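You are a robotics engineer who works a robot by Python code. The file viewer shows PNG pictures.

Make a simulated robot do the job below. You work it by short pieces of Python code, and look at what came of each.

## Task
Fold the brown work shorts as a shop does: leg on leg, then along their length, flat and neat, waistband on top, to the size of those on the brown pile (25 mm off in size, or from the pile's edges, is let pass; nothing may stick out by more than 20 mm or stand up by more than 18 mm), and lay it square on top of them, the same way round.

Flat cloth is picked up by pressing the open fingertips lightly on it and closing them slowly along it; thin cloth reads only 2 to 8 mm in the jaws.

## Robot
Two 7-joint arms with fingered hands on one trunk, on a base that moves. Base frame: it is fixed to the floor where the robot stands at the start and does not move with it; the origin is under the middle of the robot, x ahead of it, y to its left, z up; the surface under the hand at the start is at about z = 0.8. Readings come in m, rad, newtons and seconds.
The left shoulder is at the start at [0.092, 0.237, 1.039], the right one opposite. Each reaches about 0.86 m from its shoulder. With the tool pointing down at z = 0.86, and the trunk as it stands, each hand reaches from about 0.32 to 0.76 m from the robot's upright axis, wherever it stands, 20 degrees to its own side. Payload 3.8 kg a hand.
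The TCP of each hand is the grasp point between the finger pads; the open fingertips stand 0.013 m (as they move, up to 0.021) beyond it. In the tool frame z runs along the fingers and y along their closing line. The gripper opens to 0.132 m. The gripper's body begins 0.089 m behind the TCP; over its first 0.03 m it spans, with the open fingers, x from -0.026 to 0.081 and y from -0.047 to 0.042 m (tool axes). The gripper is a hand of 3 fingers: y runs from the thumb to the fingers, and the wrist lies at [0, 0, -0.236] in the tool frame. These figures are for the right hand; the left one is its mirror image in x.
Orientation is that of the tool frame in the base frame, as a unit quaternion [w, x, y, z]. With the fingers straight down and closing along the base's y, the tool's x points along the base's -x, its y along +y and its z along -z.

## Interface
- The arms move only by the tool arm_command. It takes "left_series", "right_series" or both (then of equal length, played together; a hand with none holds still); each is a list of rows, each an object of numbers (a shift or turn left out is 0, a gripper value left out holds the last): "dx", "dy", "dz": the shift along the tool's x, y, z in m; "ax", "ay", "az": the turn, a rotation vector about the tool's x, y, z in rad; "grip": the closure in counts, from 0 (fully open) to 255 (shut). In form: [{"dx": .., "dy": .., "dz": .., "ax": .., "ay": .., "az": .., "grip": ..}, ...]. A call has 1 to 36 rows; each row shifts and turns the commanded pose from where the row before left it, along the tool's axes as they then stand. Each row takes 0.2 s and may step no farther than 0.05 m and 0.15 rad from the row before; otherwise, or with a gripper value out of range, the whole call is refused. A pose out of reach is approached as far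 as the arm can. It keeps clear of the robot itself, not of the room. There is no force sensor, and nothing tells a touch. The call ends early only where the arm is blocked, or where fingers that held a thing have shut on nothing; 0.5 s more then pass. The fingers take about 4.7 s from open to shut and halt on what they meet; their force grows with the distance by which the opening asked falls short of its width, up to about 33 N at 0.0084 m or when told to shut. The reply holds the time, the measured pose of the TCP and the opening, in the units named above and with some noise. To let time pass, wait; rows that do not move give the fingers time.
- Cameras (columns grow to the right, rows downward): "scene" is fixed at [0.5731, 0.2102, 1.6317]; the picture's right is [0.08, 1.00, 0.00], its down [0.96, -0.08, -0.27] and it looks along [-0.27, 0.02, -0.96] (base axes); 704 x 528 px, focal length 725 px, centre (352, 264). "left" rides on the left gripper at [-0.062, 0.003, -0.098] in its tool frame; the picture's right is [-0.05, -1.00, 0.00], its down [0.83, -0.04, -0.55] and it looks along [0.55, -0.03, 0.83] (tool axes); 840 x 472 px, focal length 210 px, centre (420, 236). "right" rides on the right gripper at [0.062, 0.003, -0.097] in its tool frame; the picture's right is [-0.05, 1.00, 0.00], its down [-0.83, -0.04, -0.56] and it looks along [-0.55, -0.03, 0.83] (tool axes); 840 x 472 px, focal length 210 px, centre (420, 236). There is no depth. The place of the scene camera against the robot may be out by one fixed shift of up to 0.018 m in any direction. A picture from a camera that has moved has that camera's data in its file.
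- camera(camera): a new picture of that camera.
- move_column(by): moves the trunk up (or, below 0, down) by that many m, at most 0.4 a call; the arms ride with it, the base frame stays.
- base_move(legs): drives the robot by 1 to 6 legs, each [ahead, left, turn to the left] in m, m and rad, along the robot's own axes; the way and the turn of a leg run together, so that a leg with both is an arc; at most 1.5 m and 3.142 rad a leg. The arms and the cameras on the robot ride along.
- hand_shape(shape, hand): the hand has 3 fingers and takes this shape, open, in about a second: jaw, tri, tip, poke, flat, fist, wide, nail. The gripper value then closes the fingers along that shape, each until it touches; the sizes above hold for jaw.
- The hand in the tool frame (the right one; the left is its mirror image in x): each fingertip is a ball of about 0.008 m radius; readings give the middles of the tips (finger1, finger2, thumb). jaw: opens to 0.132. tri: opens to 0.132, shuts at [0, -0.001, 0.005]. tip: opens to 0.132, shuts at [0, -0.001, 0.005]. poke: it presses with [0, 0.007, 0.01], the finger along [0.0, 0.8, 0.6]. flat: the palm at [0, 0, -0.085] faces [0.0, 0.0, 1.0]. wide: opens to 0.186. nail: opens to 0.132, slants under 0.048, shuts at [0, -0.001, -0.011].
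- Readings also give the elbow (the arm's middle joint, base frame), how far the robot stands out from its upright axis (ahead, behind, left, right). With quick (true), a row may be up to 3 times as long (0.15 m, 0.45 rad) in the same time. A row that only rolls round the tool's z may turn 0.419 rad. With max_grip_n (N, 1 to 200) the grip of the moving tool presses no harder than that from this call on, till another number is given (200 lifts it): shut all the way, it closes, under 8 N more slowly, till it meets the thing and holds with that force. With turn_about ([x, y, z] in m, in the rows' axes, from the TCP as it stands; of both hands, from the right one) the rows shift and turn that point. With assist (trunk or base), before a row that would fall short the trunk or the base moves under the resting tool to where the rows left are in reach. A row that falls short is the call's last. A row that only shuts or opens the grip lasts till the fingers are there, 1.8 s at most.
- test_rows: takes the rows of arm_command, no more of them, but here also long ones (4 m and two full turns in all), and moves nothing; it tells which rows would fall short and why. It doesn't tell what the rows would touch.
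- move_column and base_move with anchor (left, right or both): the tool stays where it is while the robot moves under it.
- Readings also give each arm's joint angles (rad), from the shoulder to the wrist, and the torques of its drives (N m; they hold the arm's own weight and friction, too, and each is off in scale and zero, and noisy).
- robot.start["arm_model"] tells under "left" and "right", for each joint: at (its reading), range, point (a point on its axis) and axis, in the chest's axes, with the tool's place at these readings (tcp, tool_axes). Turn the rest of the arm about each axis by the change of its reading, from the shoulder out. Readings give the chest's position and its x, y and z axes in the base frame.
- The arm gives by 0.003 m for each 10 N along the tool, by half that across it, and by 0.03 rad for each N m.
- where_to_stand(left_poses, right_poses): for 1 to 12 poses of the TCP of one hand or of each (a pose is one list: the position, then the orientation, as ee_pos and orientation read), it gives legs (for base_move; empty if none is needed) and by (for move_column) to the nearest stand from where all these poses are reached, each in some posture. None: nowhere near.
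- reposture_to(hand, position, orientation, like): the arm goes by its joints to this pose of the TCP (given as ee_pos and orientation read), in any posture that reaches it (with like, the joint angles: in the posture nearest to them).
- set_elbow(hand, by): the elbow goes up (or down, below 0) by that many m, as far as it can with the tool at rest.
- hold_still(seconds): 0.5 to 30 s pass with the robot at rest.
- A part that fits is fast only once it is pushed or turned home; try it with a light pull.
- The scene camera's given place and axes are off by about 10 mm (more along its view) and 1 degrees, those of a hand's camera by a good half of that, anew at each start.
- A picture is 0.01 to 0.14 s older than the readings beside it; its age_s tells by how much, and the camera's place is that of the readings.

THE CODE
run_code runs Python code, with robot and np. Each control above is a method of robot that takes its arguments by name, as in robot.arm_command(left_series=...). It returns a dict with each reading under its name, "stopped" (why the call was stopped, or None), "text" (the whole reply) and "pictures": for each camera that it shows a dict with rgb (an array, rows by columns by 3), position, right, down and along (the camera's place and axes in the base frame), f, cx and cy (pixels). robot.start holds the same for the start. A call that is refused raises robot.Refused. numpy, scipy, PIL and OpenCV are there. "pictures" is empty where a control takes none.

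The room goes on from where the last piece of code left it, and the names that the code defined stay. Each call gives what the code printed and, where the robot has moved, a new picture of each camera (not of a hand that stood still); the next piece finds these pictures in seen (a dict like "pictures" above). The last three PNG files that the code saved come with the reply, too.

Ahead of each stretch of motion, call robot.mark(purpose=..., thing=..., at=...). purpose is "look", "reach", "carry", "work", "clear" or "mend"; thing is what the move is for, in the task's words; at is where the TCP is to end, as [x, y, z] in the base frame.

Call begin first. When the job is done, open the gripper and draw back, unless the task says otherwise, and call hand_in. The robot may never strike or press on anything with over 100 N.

Request:
begin()

```text
The code runs in /workdir/runs/start0.
time: 0.0
left_ee_pos: [0.3184, 0.4158, 1.0434]
left_orientation: [0.001, 0.002, 1.0, -0.003]
left_width: 0.1319
left_shape: jaw
left_fingertips: [[-0.0127, 0.0742, 0.0049], [0.0123, 0.0742, 0.0052], [-0.0002, -0.074, 0.004]]
left_joint angles: [1.508, 2.313, -0.581, 2.037, -0.88, 1.766, -1.157]
left_joint torques: [2.17, 6.96, 5.33, -3.05, -0.04, -0.02, 0.0]
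left_elbow: [0.045, 0.513, 1.2021]
right_ee_pos: [0.3052, 0.014, 1.0522]
right_orientation: [0.004, -0.003, 1.0, 0.002]
right_width: 0.1319
right_shape: jaw
right_fingertips: [[0.0122, 0.0738, 0.005], [-0.0122, 0.0743, 0.0046], [-0.0002, -0.0742, 0.0044]]
right_joint angles: [2.433, 0.696, -0.944, 1.948, -1.009, 1.843, -2.766]
right_joint torques: [12.5, 4.76, 5.29, -2.5, 0.24, -0.02, 0.13]
right_elbow: [0.386, -0.258, 1.1929]
trunk travel left (down, up): [-0.344, 0.138]
robot x, y, heading: [-0.0016, 0.0023, 0.0]
stands out: [0.46, 0.28, 0.59, 0.33]
chest position: [0.0478, 0.0001, 1.043]
chest axes: [[0.8696, 0.0, -0.4937], [0.0, 1.0, 0.0], [0.4937, 0.0, 0.8696]]
at 0 s; pictures: scene, right, left
```

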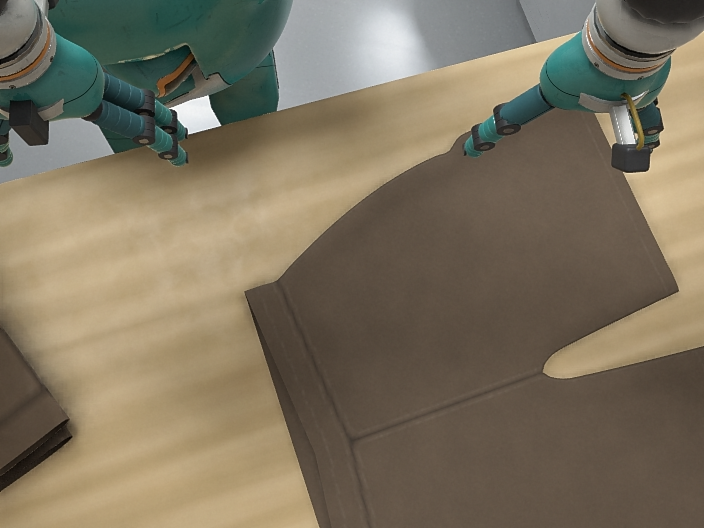

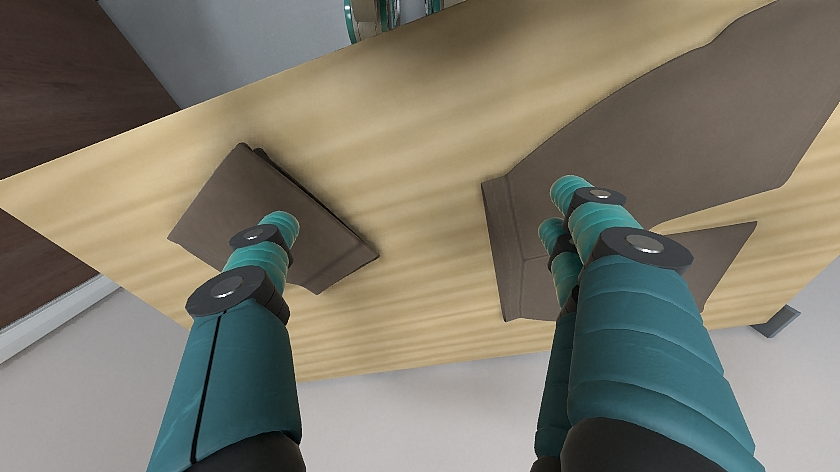

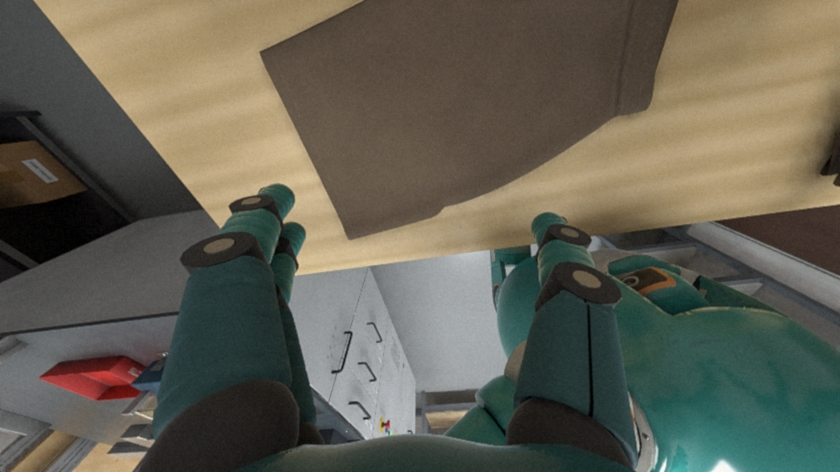

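```python
import numpy as np, cv2, json
from PIL import Image
S=robot.start
print(S.keys())
for k,p in S['pictures'].items():
    print(k,{a:(np.round(b,4).tolist() if a!='rgb' else b.shape) for a,b in p.items()})
print(S['arm_model'])
def proj(p,P):
    P=np.asarray(P,float); d=P-np.array(p['position'])
    x=d@np.array(p['right']); y=d@np.array(p['down']); z=d@np.array(p['along'])
    return np.stack([p['cx']+p['f']*x/z,p['cy']+p['f']*y/z],-1), z
def ray(p,u,v):
    d=np.array(p['along'])+np.array(p['right'])*(u-p['cx'])/p['f']+np.array(p['down'])*(v-p['cy'])/p['f']
    return np.array(p['position']),d
def back(p,u,v,z=0.8):
    o,d=ray(p,u,v); return o+d*(z-o[2])/d[2]
def ortho(p,z=0.8,xr=(0.0,1.0),yr=(-0.6,0.8),res=0.00125,grid=True):
    xs=np.arange(xr[1],xr[0],-res); ys=np.arange(yr[1],yr[0],-res)
    X,Y=np.meshgrid(xs,ys,indexing='ij')
    uv,zz=proj(p,np.stack([X,Y,np.full_like(X,z)],-1))
    uv[zz<0.01]=-10
    im=cv2.remap(np.ascontiguousarray(p['rgb']),uv[...,0].astype('f4'),uv[...,1].astype('f4'),cv2.INTER_CUBIC)
    if grid:
        for x in np.arange(np.ceil(xr[0]*10)/10,xr[1],0.1):
            r=int(round((xr[1]-x)/res)); im[r:r+1,::4]=(0,255,255); cv2.putText(im,f'{x:.1f}',(2,r-2),0,0.4,(255,0,0),1)
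        for y in np.arange(np.ceil(yr[0]*10)/10,yr[1],0.1):
            c=int(round((yr[1]-y)/res)); im[::4,c:c+1]=(0,255,255); cv2.putText(im,f'{y:.1f}',(c+2,12),0,0.4,(255,0,0),1)
    return im
for k,p in S['pictures'].items():
    Image.fromarray(ortho(p)).save(f'o_{k}.png')
```

```text
dict_keys(['stopped', 'text', 'time', 'left_ee_pos', 'left_orientation', 'left_width', 'left_shape', 'left_fingertips', 'left_joint angles', 'left_joint torques', 'left_elbow', 'right_ee_pos', 'right_orientation', 'right_width', 'right_shape', 'right_fingertips', 'right_joint angles', 'right_joint torques', 'right_elbow', 'trunk travel left (down, up)', 'robot x, y, heading', 'stands out', 'chest position', 'chest axes', 'pictures', 'arm_model'])
scene {'position': [0.5731, 0.2102, 1.6317], 'right': [0.0802, 0.9968, 0.0], 'down': [0.9587, -0.0771, -0.2739], 'along': [-0.273, 0.022, -0.9618], 'f': 725.3, 'cx': 352.0, 'cy': 264.0, 'age_s': 0.027, 'rgb': (528, 704, 3)}
right {'position': [0.2421, 0.0168, 1.1484], 'right': [0.0458, 0.9989, 0.0053], 'down': [0.8261, -0.0408, 0.5621], 'along': [0.5617, -0.0214, -0.8271], 'f': 210.1, 'cx': 420.0, 'cy': 236.0, 'age_s': 0.028, 'rgb': (472, 840, 3)}
left {'position': [0.3808, 0.42, 1.1412], 'right': [0.049, -0.9988, 0.0042], 'down': [-0.8329, -0.0386, 0.5522], 'along': [-0.5514, -0.0306, -0.8337], 'f': 210.1, 'cx': 420.0, 'cy': 236.0, 'age_s': 0.035, 'rgb': (472, 840, 3)}
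{'left': {'at': [1.50779, 2.31221, -0.58102, 2.03715, -0.88052, 1.76645, -1.1568], 'range': [[-1.15192, 2.96706], [-0.40143, 2.56563], [-2.56563, 2.56563], [0.03491, 2.51327], [-2.86234, 2.86234], [-2.00713, 2.00713], [-3.00197, 3.00197]], 'point': [[0.02, 0.1739, 0.0], [0.0404, 0.2373, 0.0183], [-0.0009, 0.32, 0.0466], [-0.0809, 0.5128, 0.1374], [-0.02, 0.4975, 0.2149], [0.1178, 0.4172, 0.3394], [0.1451, 0.4169, 0.2917]], 'axis': [[0.0, -0.9553, -0.2955], [0.063, -0.2949, 0.9534], [0.4264, -0.8558, -0.2929], [0.7197, 0.5171, -0.4633], [-0.6812, 0.3966, -0.6154], [0.3546, 0.9141, 0.1966], [-0.4959, 0.0056, 0.8684]], 'slides': [False, False, False, False, False, False, False], 'tcp': [0.2351, 0.4159, 0.1342], 'tool_axes': [[-0.8684, 0.0035, -0.4959], [0.0058, 1.0, -0.0031], [0.4959, -0.0056, -0.8684]]}, 'right': {'at': [2.43229, 0.69586, -0.94335, 1.94814, -1.00897, 1.84307, -2.76547], 'range': [[-1.15192, 2.96706], [-0.40143, 2.56563], [-2.56563, 2.56563], [0.03491, 2.51327], [-2.86234, 2.86234], [-2.00713, 2.00713], [-3.00197, 3.00197]], 'point': [[0.02, -0.1739, 0.0], [0.0333, -0.2323, 0.0343], [0.0914, -0.2479, 0.11], [0.2199, -0.2578, 0.2976], [0.1912, -0.1675, 0.3286], [0.1009, 0.0132, 0.34], [0.1284, 0.0134, 0.2923]], 'axis': [[0.0, -0.9553, 0.2955], [0.7588, -0.1925, -0.6222], [0.6009, -0.1614, 0.7828], [-0.7617, -0.4124, 0.4997], [-0.4465, 0.893, 0.0563], [-0.8031, -0.3723, -0.4653], [0.5001, 0.0035, -0.866]], 'slides': [False, False, False, False, False, False, False], 'tcp': [0.219, 0.0141, 0.1353], 'tool_axes': [[-0.866, -0.0054, -0.5001], [-0.0064, 1.0, 0.0003], [0.5001, 0.0035, -0.866]]}}
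at 0 s; pictures: o_scene.png, o_right.png, o_left.png
```

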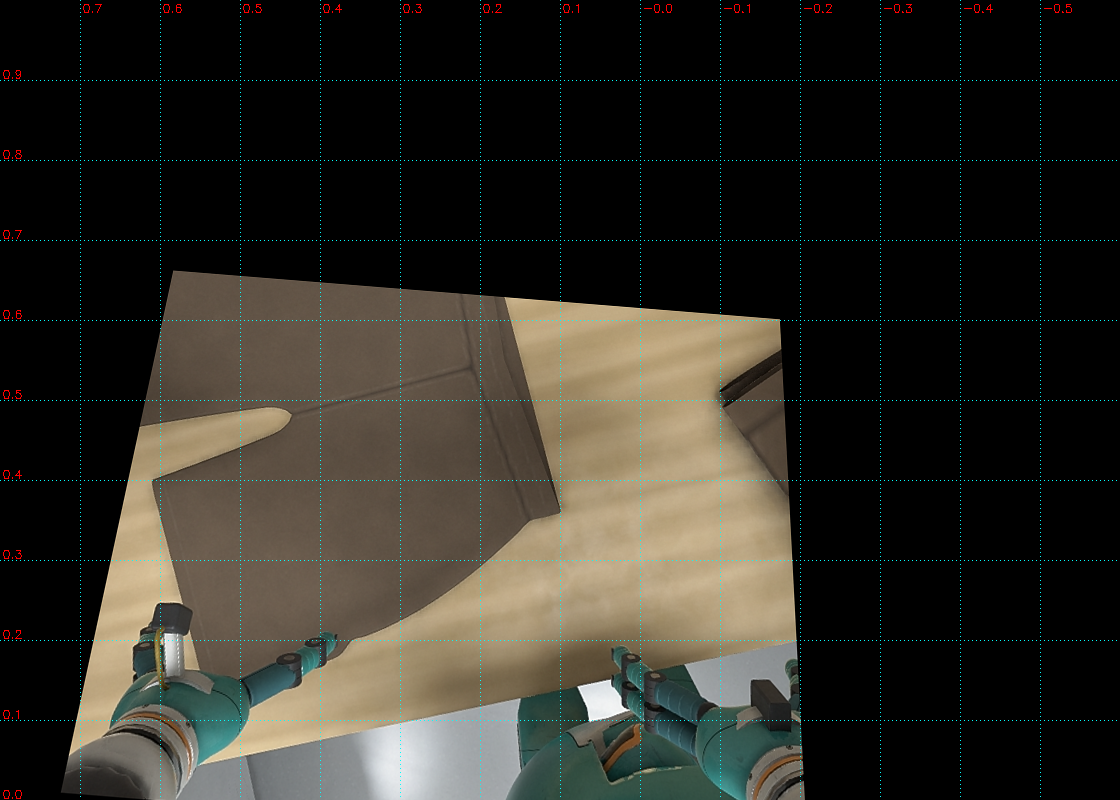

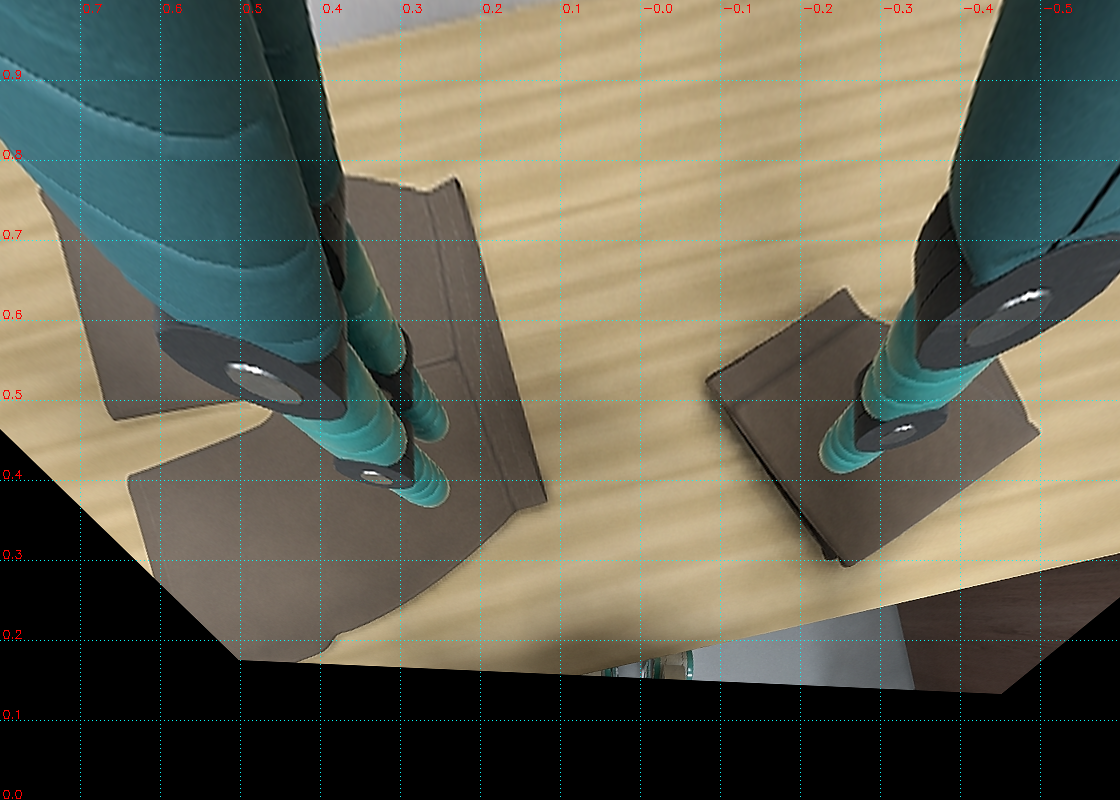

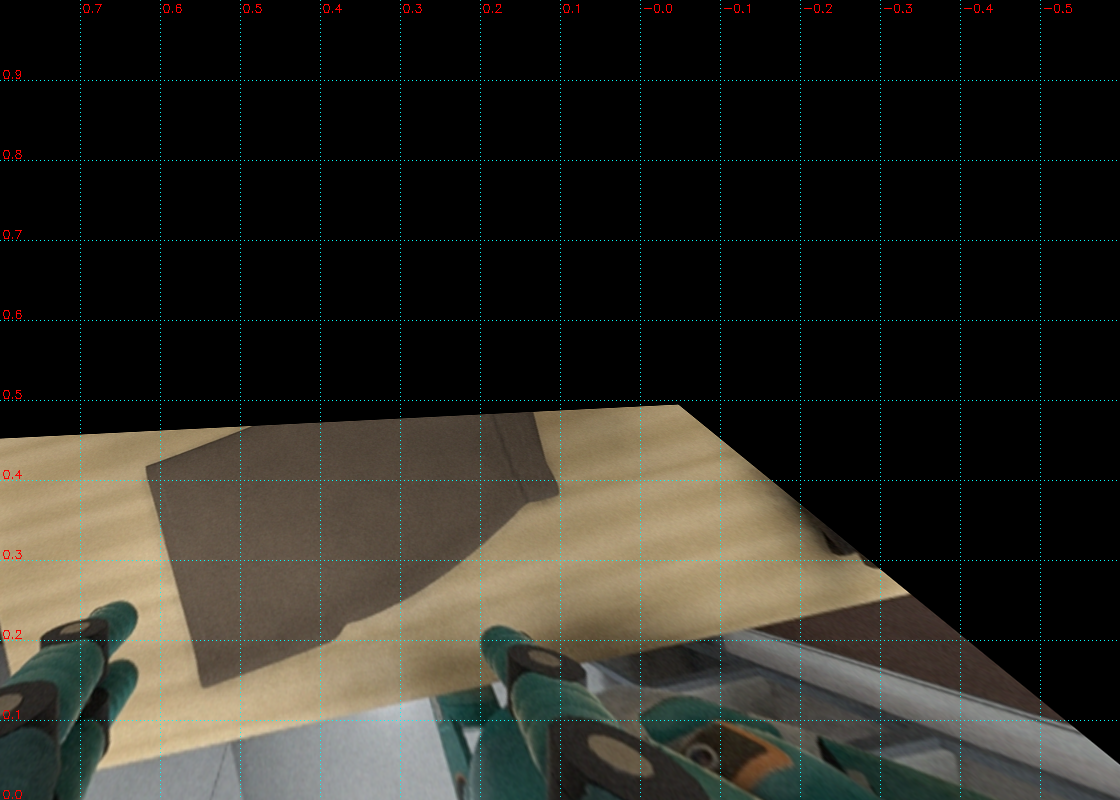

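```python
def avgcam(name,n=6):
    ims=[]
    for i in range(n):
        r=robot.camera(camera=name); p=r['pictures'][name]; ims.append(p['rgb'].astype('f4'))
    p=dict(p); p['rgb']=np.clip(np.mean(ims,0),0,255).astype('u1'); return p
P0={k:avgcam(k,4) for k in ['scene','left','right']}
def crop(p,u0,v0,u1,v1,s=4,gam=0.7,name=None,ticks=20):
    im=p['rgb'][v0:v1,u0:u1]
    im=cv2.resize(im,None,fx=s,fy=s,interpolation=cv2.INTER_CUBIC)
    im=(255*(im/255.)**gam).astype('u1').copy()
    for u in range((u0//ticks+1)*ticks,u1,ticks):
        c=int((u-u0+0.5)*s); im[:8,c]=(255,0,0); cv2.putText(im,str(u),(c-10,20),0,0.35,(255,0,0),1)
    for v in range((v0//ticks+1)*ticks,v1,ticks):
        r=int((v-v0+0.5)*s); im[r,:8]=(255,0,0); cv2.putText(im,str(v),(10,r+4),0,0.35,(255,0,0),1)
    if name: Image.fromarray(im).save(name)
    return im
crop(P0['right'],150,120,400,310,5,name='a.png')
crop(P0['scene'],0,250,380,528,3,name='b.png')
crop(P0['right'],460,0,840,350,3,name='c.png')
print(robot.camera(camera='scene')['text'])
```

```text
taken
at 0 s; pictures: a.png, b.png, c.png
```

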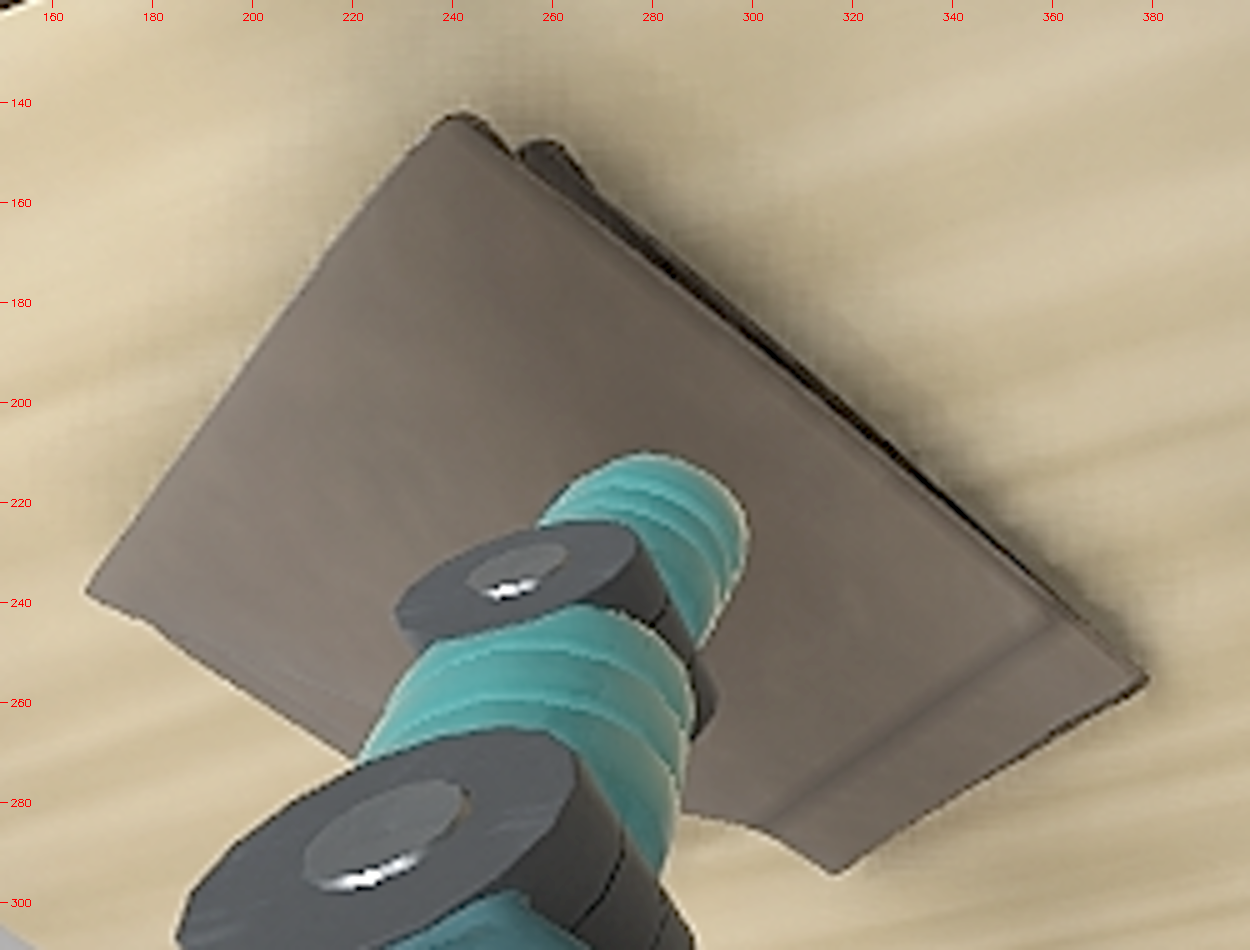

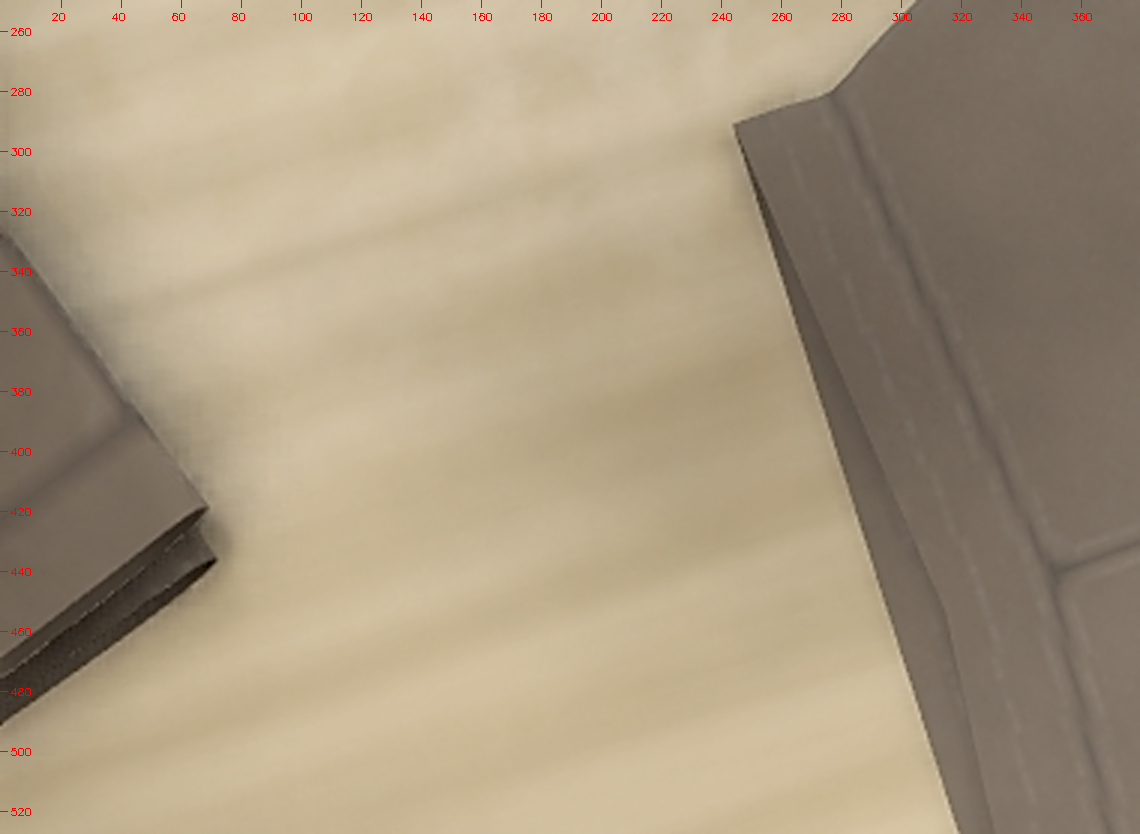

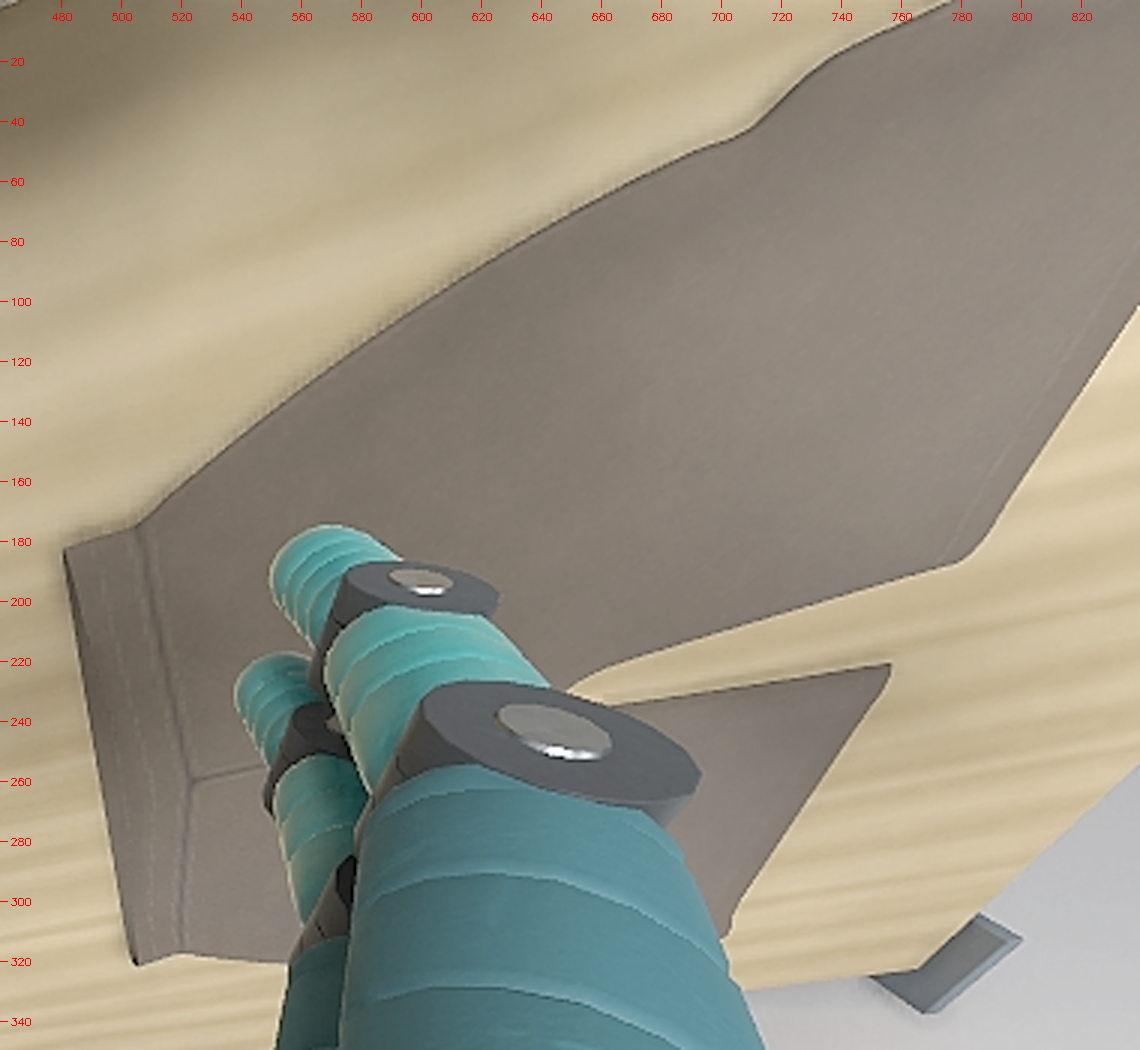

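```python
from scipy.spatial.transform import Rotation as Rot, Slerp
from scipy.optimize import least_squares
def q2R(q): return Rot.from_quat([q[1],q[2],q[3],q[0]]).as_matrix()
def R2q(R):
    q=Rot.from_matrix(R).as_quat(); return [float(q[3]),float(q[0]),float(q[1]),float(q[2])]
def tips(st,h):
    R=q2R(st[h+'_orientation']); return np.array(st[h+'_ee_pos'])+np.array(st[h+'_fingertips'])@R.T
def drawtips(p,st,hs,s=2):
    im=cv2.resize(p['rgb'],None,fx=s,fy=s,interpolation=cv2.INTER_CUBIC)
    for h in hs:
        uv,z=proj(p,tips(st,h))
        for (u,v),zz in zip(uv,z):
            if zz>0: cv2.circle(im,(int(u*s*16),int(v*s*16)),int(0.008*p['f']/zz*s*16),(255,0,0),1,cv2.LINE_AA,4)
    return im
Image.fromarray(drawtips(P0['scene'],S,['left','right'],2)[:500]).save('a.png')
Image.fromarray(drawtips(P0['left'],S,['left'],2)[:700]).save('b.png')
Image.fromarray(drawtips(P0['right'],S,['right'],2)[200:700,300:1400]).save('c.png')
def tri(obs):
    A=np.zeros((3,3));b=np.zeros(3)
    for p,u,v in obs:
        o,d=ray(p,u,v); d/=np.linalg.norm(d); M=np.eye(3)-np.outer(d,d); A+=M; b+=M@o
    X=np.linalg.solve(A,b); return X,[np.round(proj(p,X)[0]-[u,v],1).tolist() for p,u,v in obs]
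sc,L,Rr=P0['scene'],P0['left'],P0['right']
print('waist near',tri([(sc,244,291),(Rr,481,182.5),(L,648,109)]))
print('wseam near',tri([(sc,277,281),(Rr,505,174.5),(L,617,116)]))
print('hem inner',tri([(sc,678,291),(Rr,783,186),(L,260,52)]))
print('notch',tri([(sc,450,151),(Rr,709,43),(L,442,207)]))
print('pile top c',tri([(sc,68,419),(Rr,379,255.5)]))
for nm,(p,u,v) in dict(tableL1=(L,300,275),tableL2=(L,35,0),tableL3=(L,215,225),tableR1=(Rr,0,180),tableR2=(Rr,765,323),tableR3=(Rr,300,382),tableR4=(Rr,190,330),tableR5=(Rr,840,255),edge1=(sc,0,182),edge2=(sc,580,32)).items(): print(nm,back(p,u,v).round(3))
```

```text
waist near (array([0.37144722, 0.10877795, 0.81493287]), [[6.5, 6.1], [-2.8, 2.4], [-1.5, 9.5]])
wseam near (array([0.36128054, 0.14633408, 0.81417516]), [[5.6, 5.2], [-2.9, 3.1], [-1.9, 9.3]])
hem inner (array([0.40487102, 0.60394902, 0.82077215]), [[3.4, -0.5], [-7.3, 5.8], [4.4, 11.3]])
notch (array([0.21042618, 0.36777833, 0.80549672]), [[5.5, 5.0], [-6.5, 3.3], [1.7, 5.8]])
pile top c (array([ 0.49535609, -0.07936244,  0.84007927]), [[8.5, -1.2], [-4.3, 1.5]])
tableL1 [0.039 0.668 0.8  ]
tableL2 [0.45 0.85 0.8 ]
tableL3 [0.162 0.792 0.8  ]
tableR1 [ 0.33  -0.691  0.8  ]
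tableR2 [0.825 0.97  0.8  ]
tableR3 [ 1.122 -0.475  0.8  ]
tableR4 [ 0.77  -0.662  0.8  ]
tableR5 [0.573 0.914 0.8  ]
edge1 [ 0.198 -0.195  0.8  ]
edge2 [0.046 0.553 0.8  ]
at 0 s; pictures: a.png, b.png, c.png
```

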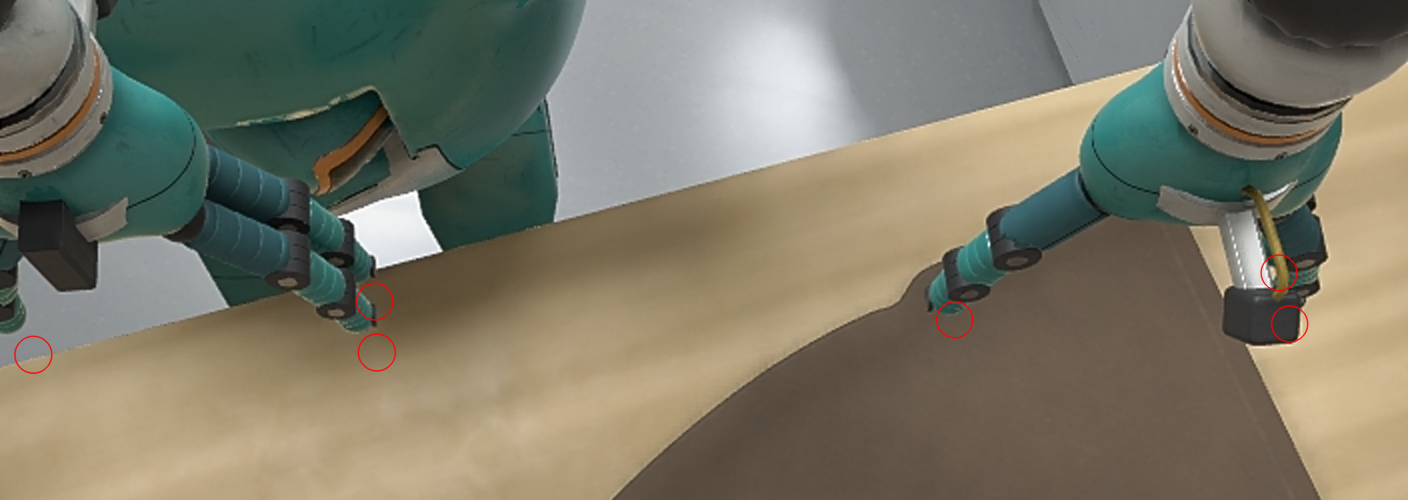

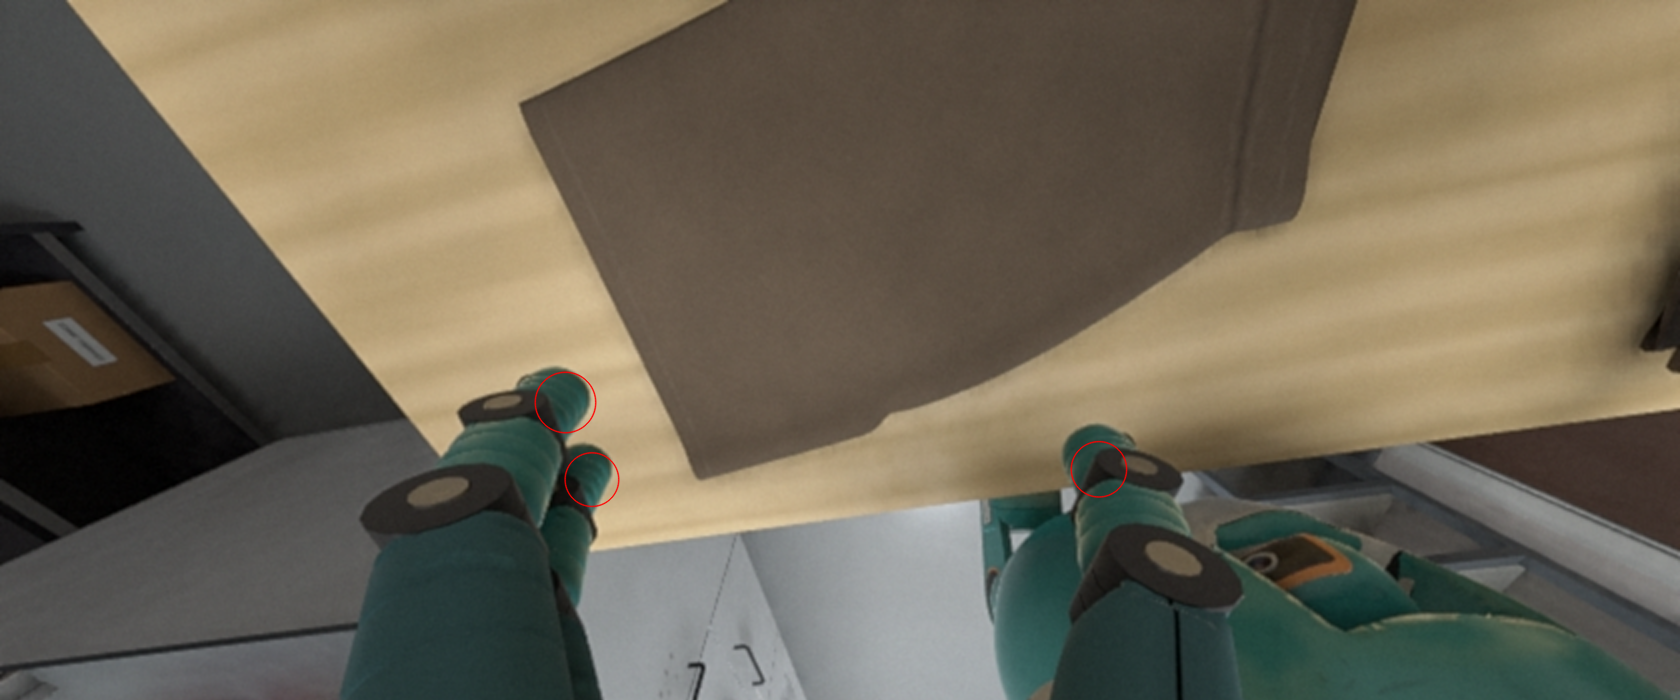

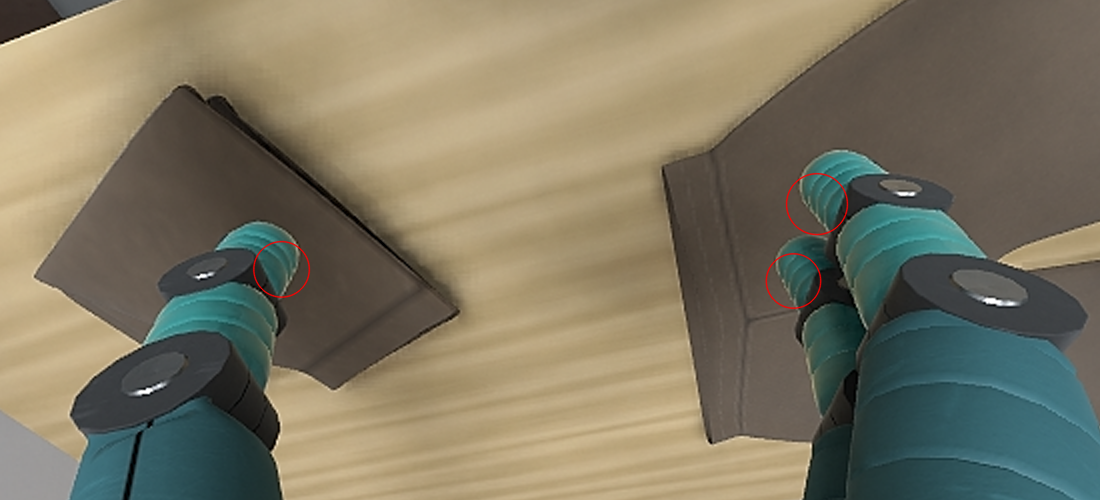

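```python
a=crop(P0['left'],230,20,400,260,4); b=crop(P0['left'],420,60,680,260,4)
Image.fromarray(a).save('a.png'); Image.fromarray(b).save('b.png')
a=crop(P0['scene'],0,100,220,200,5); b=crop(P0['scene'],440,100,660,200,5); c=crop(P0['scene'],484,270,704,390,5)
Image.fromarray(np.vstack([a,b,c])).save('c.png')
```

```text
at 0 s; pictures: a.png, b.png, c.png
```

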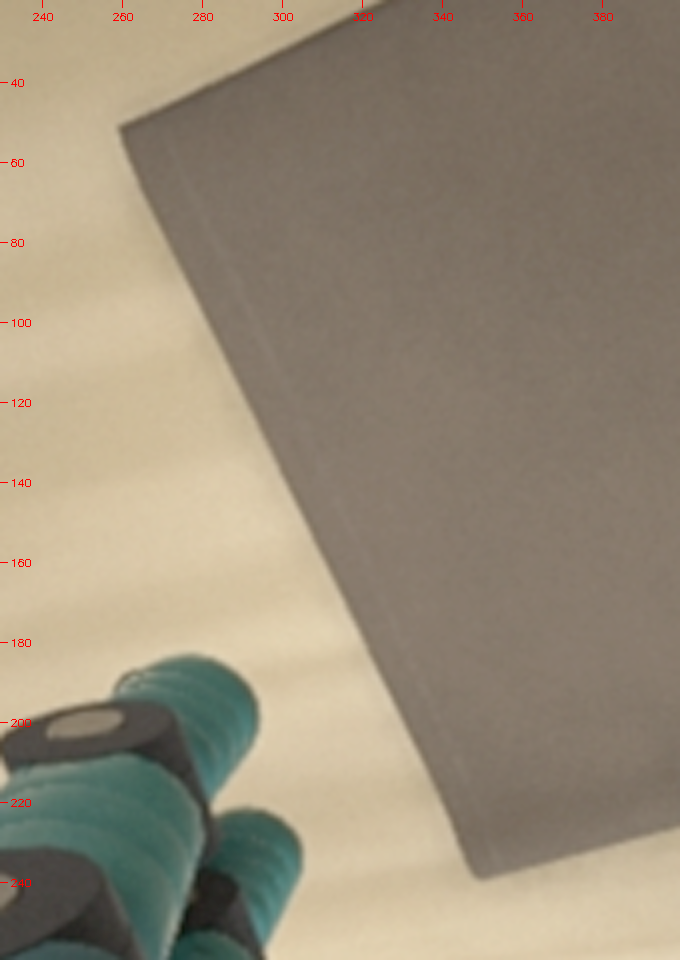

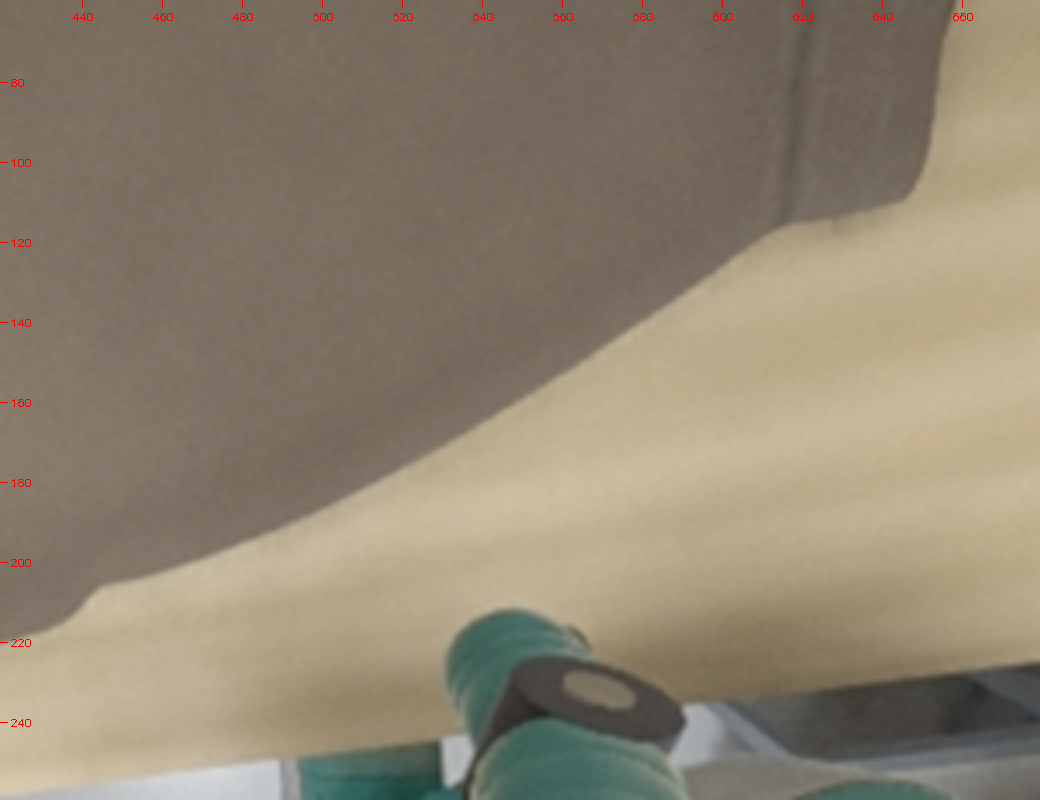

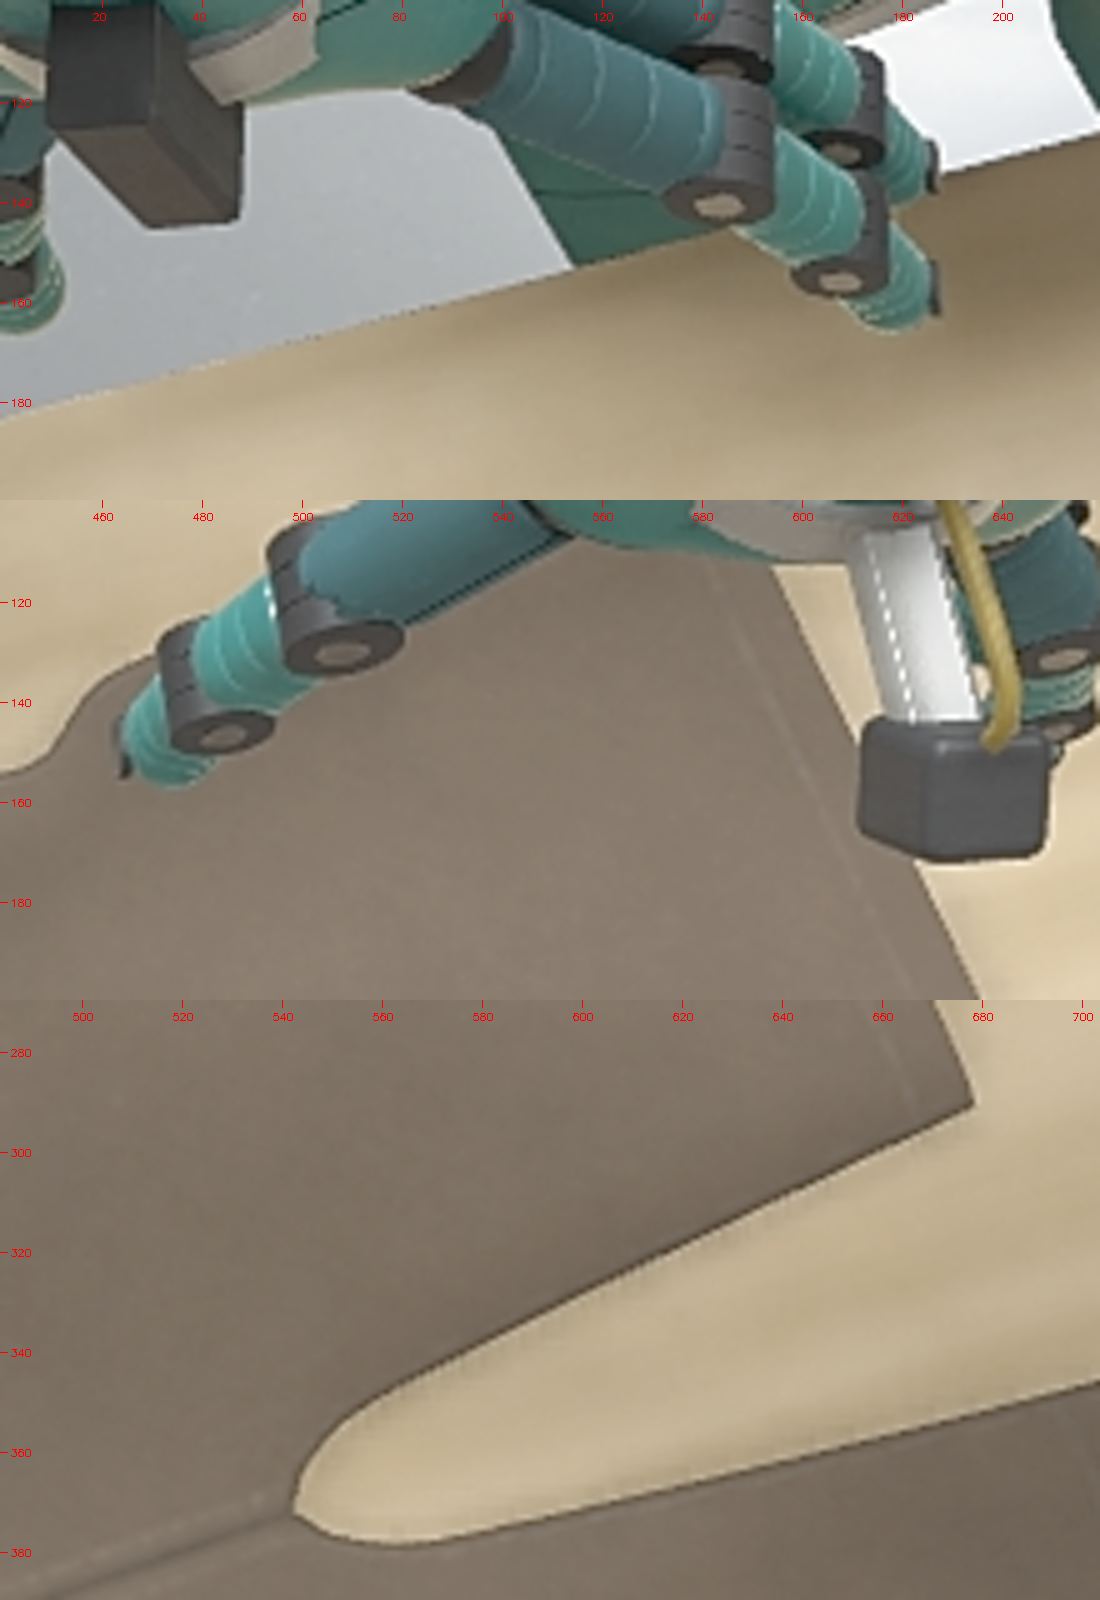

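```python
CAL={k:np.zeros(6) for k in ['scene','left','right']}
def camR(p):
    M=np.stack([p['right'],p['down'],p['along']],1); U,_,Vt=np.linalg.svd(M); return U@Vt
def fix(p,name,cal=None):
    c=(cal or CAL)[name]; M=camR(p); q=dict(p)
    q['position']=np.array(p['position'])+M@c[:3]; M2=M@Rot.from_rotvec(c[3:]).as_matrix()
    q['right'],q['down'],q['along']=M2.T; q['cx']=p['cx']-0.5; q['cy']=p['cy']-0.5
    return q
# observations: (name,pic,point key,u,v,sigma)
OBS=[]; PTS={}; FIXO=[]; LINES=[]
def addo(key,name,p,u,v,s=1.0): OBS.append((name,p,key,u,v,s))
for key,zz,obs in [('wn',(0.806,0.005),[('scene',244,291,1),('right',481,182.5,1),('left',647,109.5,2)]),
                ('ws',(0.806,0.005),[('scene',277,281,1),('right',505,174.5,1),('left',616,115.5,1)]),
                ('hi',(0.803,0.004),[('scene',678.5,290.5,1),('right',783,186,3),('left',259,51.5,1)]),
                ('no',(0.803,0.004),[('scene',449,151.5,1),('right',709,43,2),('left',443.5,206.5,1)]),
                ('wc',(0.805,0.004),[('scene',352,440,1),('right',523,259,1)]),
                ('pA',(0.835,0.02),[('scene',68,419,1),('right',379,255.5,1)]),
                ('pS',(0.835,0.02),[('scene',43,388,1.5),('right',362,242,1.5)])]:
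    for n,u,v,s in obs: addo(key,n,P0[n],u,v,s)
    PTS[key]=zz
tl,tr=tips(S,'left'),tips(S,'right')
FIXO+=[('left',P0['left'],tl[0],278,199,1.5,None),('left',P0['left'],tl[1],290.5,235.5,1.5,None),('left',P0['left'],tl[2],547,226.5,1.5,None),
       ('right',P0['right'],tr[0],567,192,1.5,None),('right',P0['right'],tr[1],553.5,233,1.5,None),('right',P0['right'],tr[2],281,227.5,1.5,None),
       ('scene',P0['scene'],tr[0],177.5,132,3,None),('scene',P0['scene'],tr[1],177.5,157,3,None),('scene',P0['scene'],tr[2],3,156.5,3,None),('scene',P0['scene'],tl[2],474,147.5,3,None)]
def solve(verbose=True):
    keys=list(PTS); X0=[]
    for k in keys:
        o=[o for o in OBS if o[2]==k][0]; X0.append(back(fix(o[1],o[0]),o[3],o[4],PTS[k][0]))
    names=['scene','left','right']
    def res(x):
        cal={n:x[6*i:6*i+6] for i,n in enumerate(names)}; X=dict(zip(keys,x[18:].reshape(-1,3))); r=[]
        cache={}
        def g(p,n):
            if id(p) not in cache: cache[id(p)]=fix(p,n,cal)
            return cache[id(p)]
        for n,p,k,u,v,s in OBS: r+=list((proj(g(p,n),X[k])[0]-[u,v])/s)
        for n,p,P,u,v,s,_ in FIXO: r+=list((proj(g(p,n),P)[0]-[u,v])/s)
        for k in keys: r.append((X[k][2]-PTS[k][0])/PTS[k][1])
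        r+=list(cal['scene']/[.012,.012,.015,.015,.015,.015])
        for n in names[1:]: r+=list(cal[n]/[.005,.005,.007,.01,.01,.01])
        return np.array(r)
    sol=least_squares(res,np.r_[np.concatenate([CAL[n] for n in names]),np.ravel(X0)],loss='soft_l1',f_scale=2)
    for i,n in enumerate(names): CAL[n]=sol.x[6*i:6*i+6]
    X=dict(zip(keys,sol.x[18:].reshape(-1,3)))
    if verbose:
        for n in names: print(n,CAL[n].round(4))
        r=sol.fun
        for i,o in enumerate(OBS): print(o[0],o[2],(r[2*i:2*i+2]*o[5]).round(1),end='; ')
        print()
        for j,o in enumerate(FIXO): i=j+len(OBS); print(o[0],(r[2*i:2*i+2]*o[5]).round(1),end='; ')
        print()
        for k in keys: print(k,X[k].round(4))
    return X
X=solve()
F={k:fix(P0[k],k) for k in P0}
print('hem outer near',back(F['left'],349,239,0.803).round(3))
print('far hem inner',back(F['right'],756,221,0.803).round(3),'far waist',back(F['right'],505,321,0.806).round(3),'far hem outer~',back(F['right'],703,311,0.803).round(3))
print('crotch',back(F['scene'],542,372,0.803).round(3))
zp=X['pA'][2]
for n,(u,v) in dict(A=(379,255.5),B=(316.5,294),C=(167,238),D=(241,142)).items(): print(n,back(F['right'],u,v,zp).round(3))
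for nm,(u,v) in dict(c1=(370,268),c2=(392,350),c3=(412,420)).items(): print(nm,back(F['left'],u,v,0).round(3))
ims=[ortho(F[k],0.803,grid=(k=='scene')) for k in ['scene','left','right']]
Image.fromarray((np.mean(ims,0)*1.3).clip(0,255).astype('u1')).save('a.png')
Image.fromarray(ortho(F['right'],zp,xr=(0.2,0.8),yr=(-0.6,0.05),res=0.0007)).save('b.png')
```

```text
scene [-0.0054  0.01    0.0096 -0.0035  0.0171 -0.0069]
left [ 0.0028  0.0015  0.0014 -0.0041 -0.0081 -0.0006]
right [ 0.002   0.0029  0.0071 -0.0062 -0.0117  0.0004]
scene wn [-0.1  0. ]; right wn [-0.1 -0.2]; left wn [-0.4 -0.8]; scene ws [-0.6 -0.3]; right ws [0.  0.8]; left ws [-0.8 -0.2]; scene hi [0.3 0.2]; right hi [-2.4  1.6]; left hi [0.  0.4]; scene no [ 0.1 -0. ]; right no [ 0.5 -1.1]; left no [ 0.3 -0.8]; scene wc [-0.3  0.2]; right wc [ 0.6 -0.3]; scene pA [ 0.3 -0. ]; right pA [-0.6  0.2]; scene pS [ 0.6 -0. ]; right pS [-1.   0.3]; 
left [-0.8 -2.5]; left [0.9 0.2]; left [0.7 4. ]; right [-0.1 -0.6]; right [-0.1  0.5]; right [ 0.7 -0.1]; scene [0.4 0.4]; scene [1.5 1.2]; scene [-0.7  1.2]; scene [-1.2 -2.8]; 
wn [0.3775 0.1116 0.8095]
ws [0.3679 0.1491 0.8093]
hi [0.4136 0.6142 0.8063]
no [0.2184 0.3678 0.8028]
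wc [0.5524 0.2217 0.8048]
pA [ 0.5082 -0.0765  0.83  ]
pS [ 0.4737 -0.1032  0.8311]
hem outer near [0.139 0.545 0.803]
far hem inner [0.482 0.634 0.803] far waist [0.773 0.221 0.806] far hem outer~ [0.757 0.727 0.803]
crotch [0.495 0.442 0.803]
A [ 0.508 -0.075  0.83 ]
B [ 0.613 -0.234  0.83 ]
C [ 0.447 -0.459  0.83 ]
D [ 0.294 -0.234  0.83 ]
c1 [-0.684  0.734  0.   ]
c2 [-1.81   0.605  0.   ]
c3 [-3.894  0.347  0.   ]
at 0 s; pictures: a.png, b.png
```

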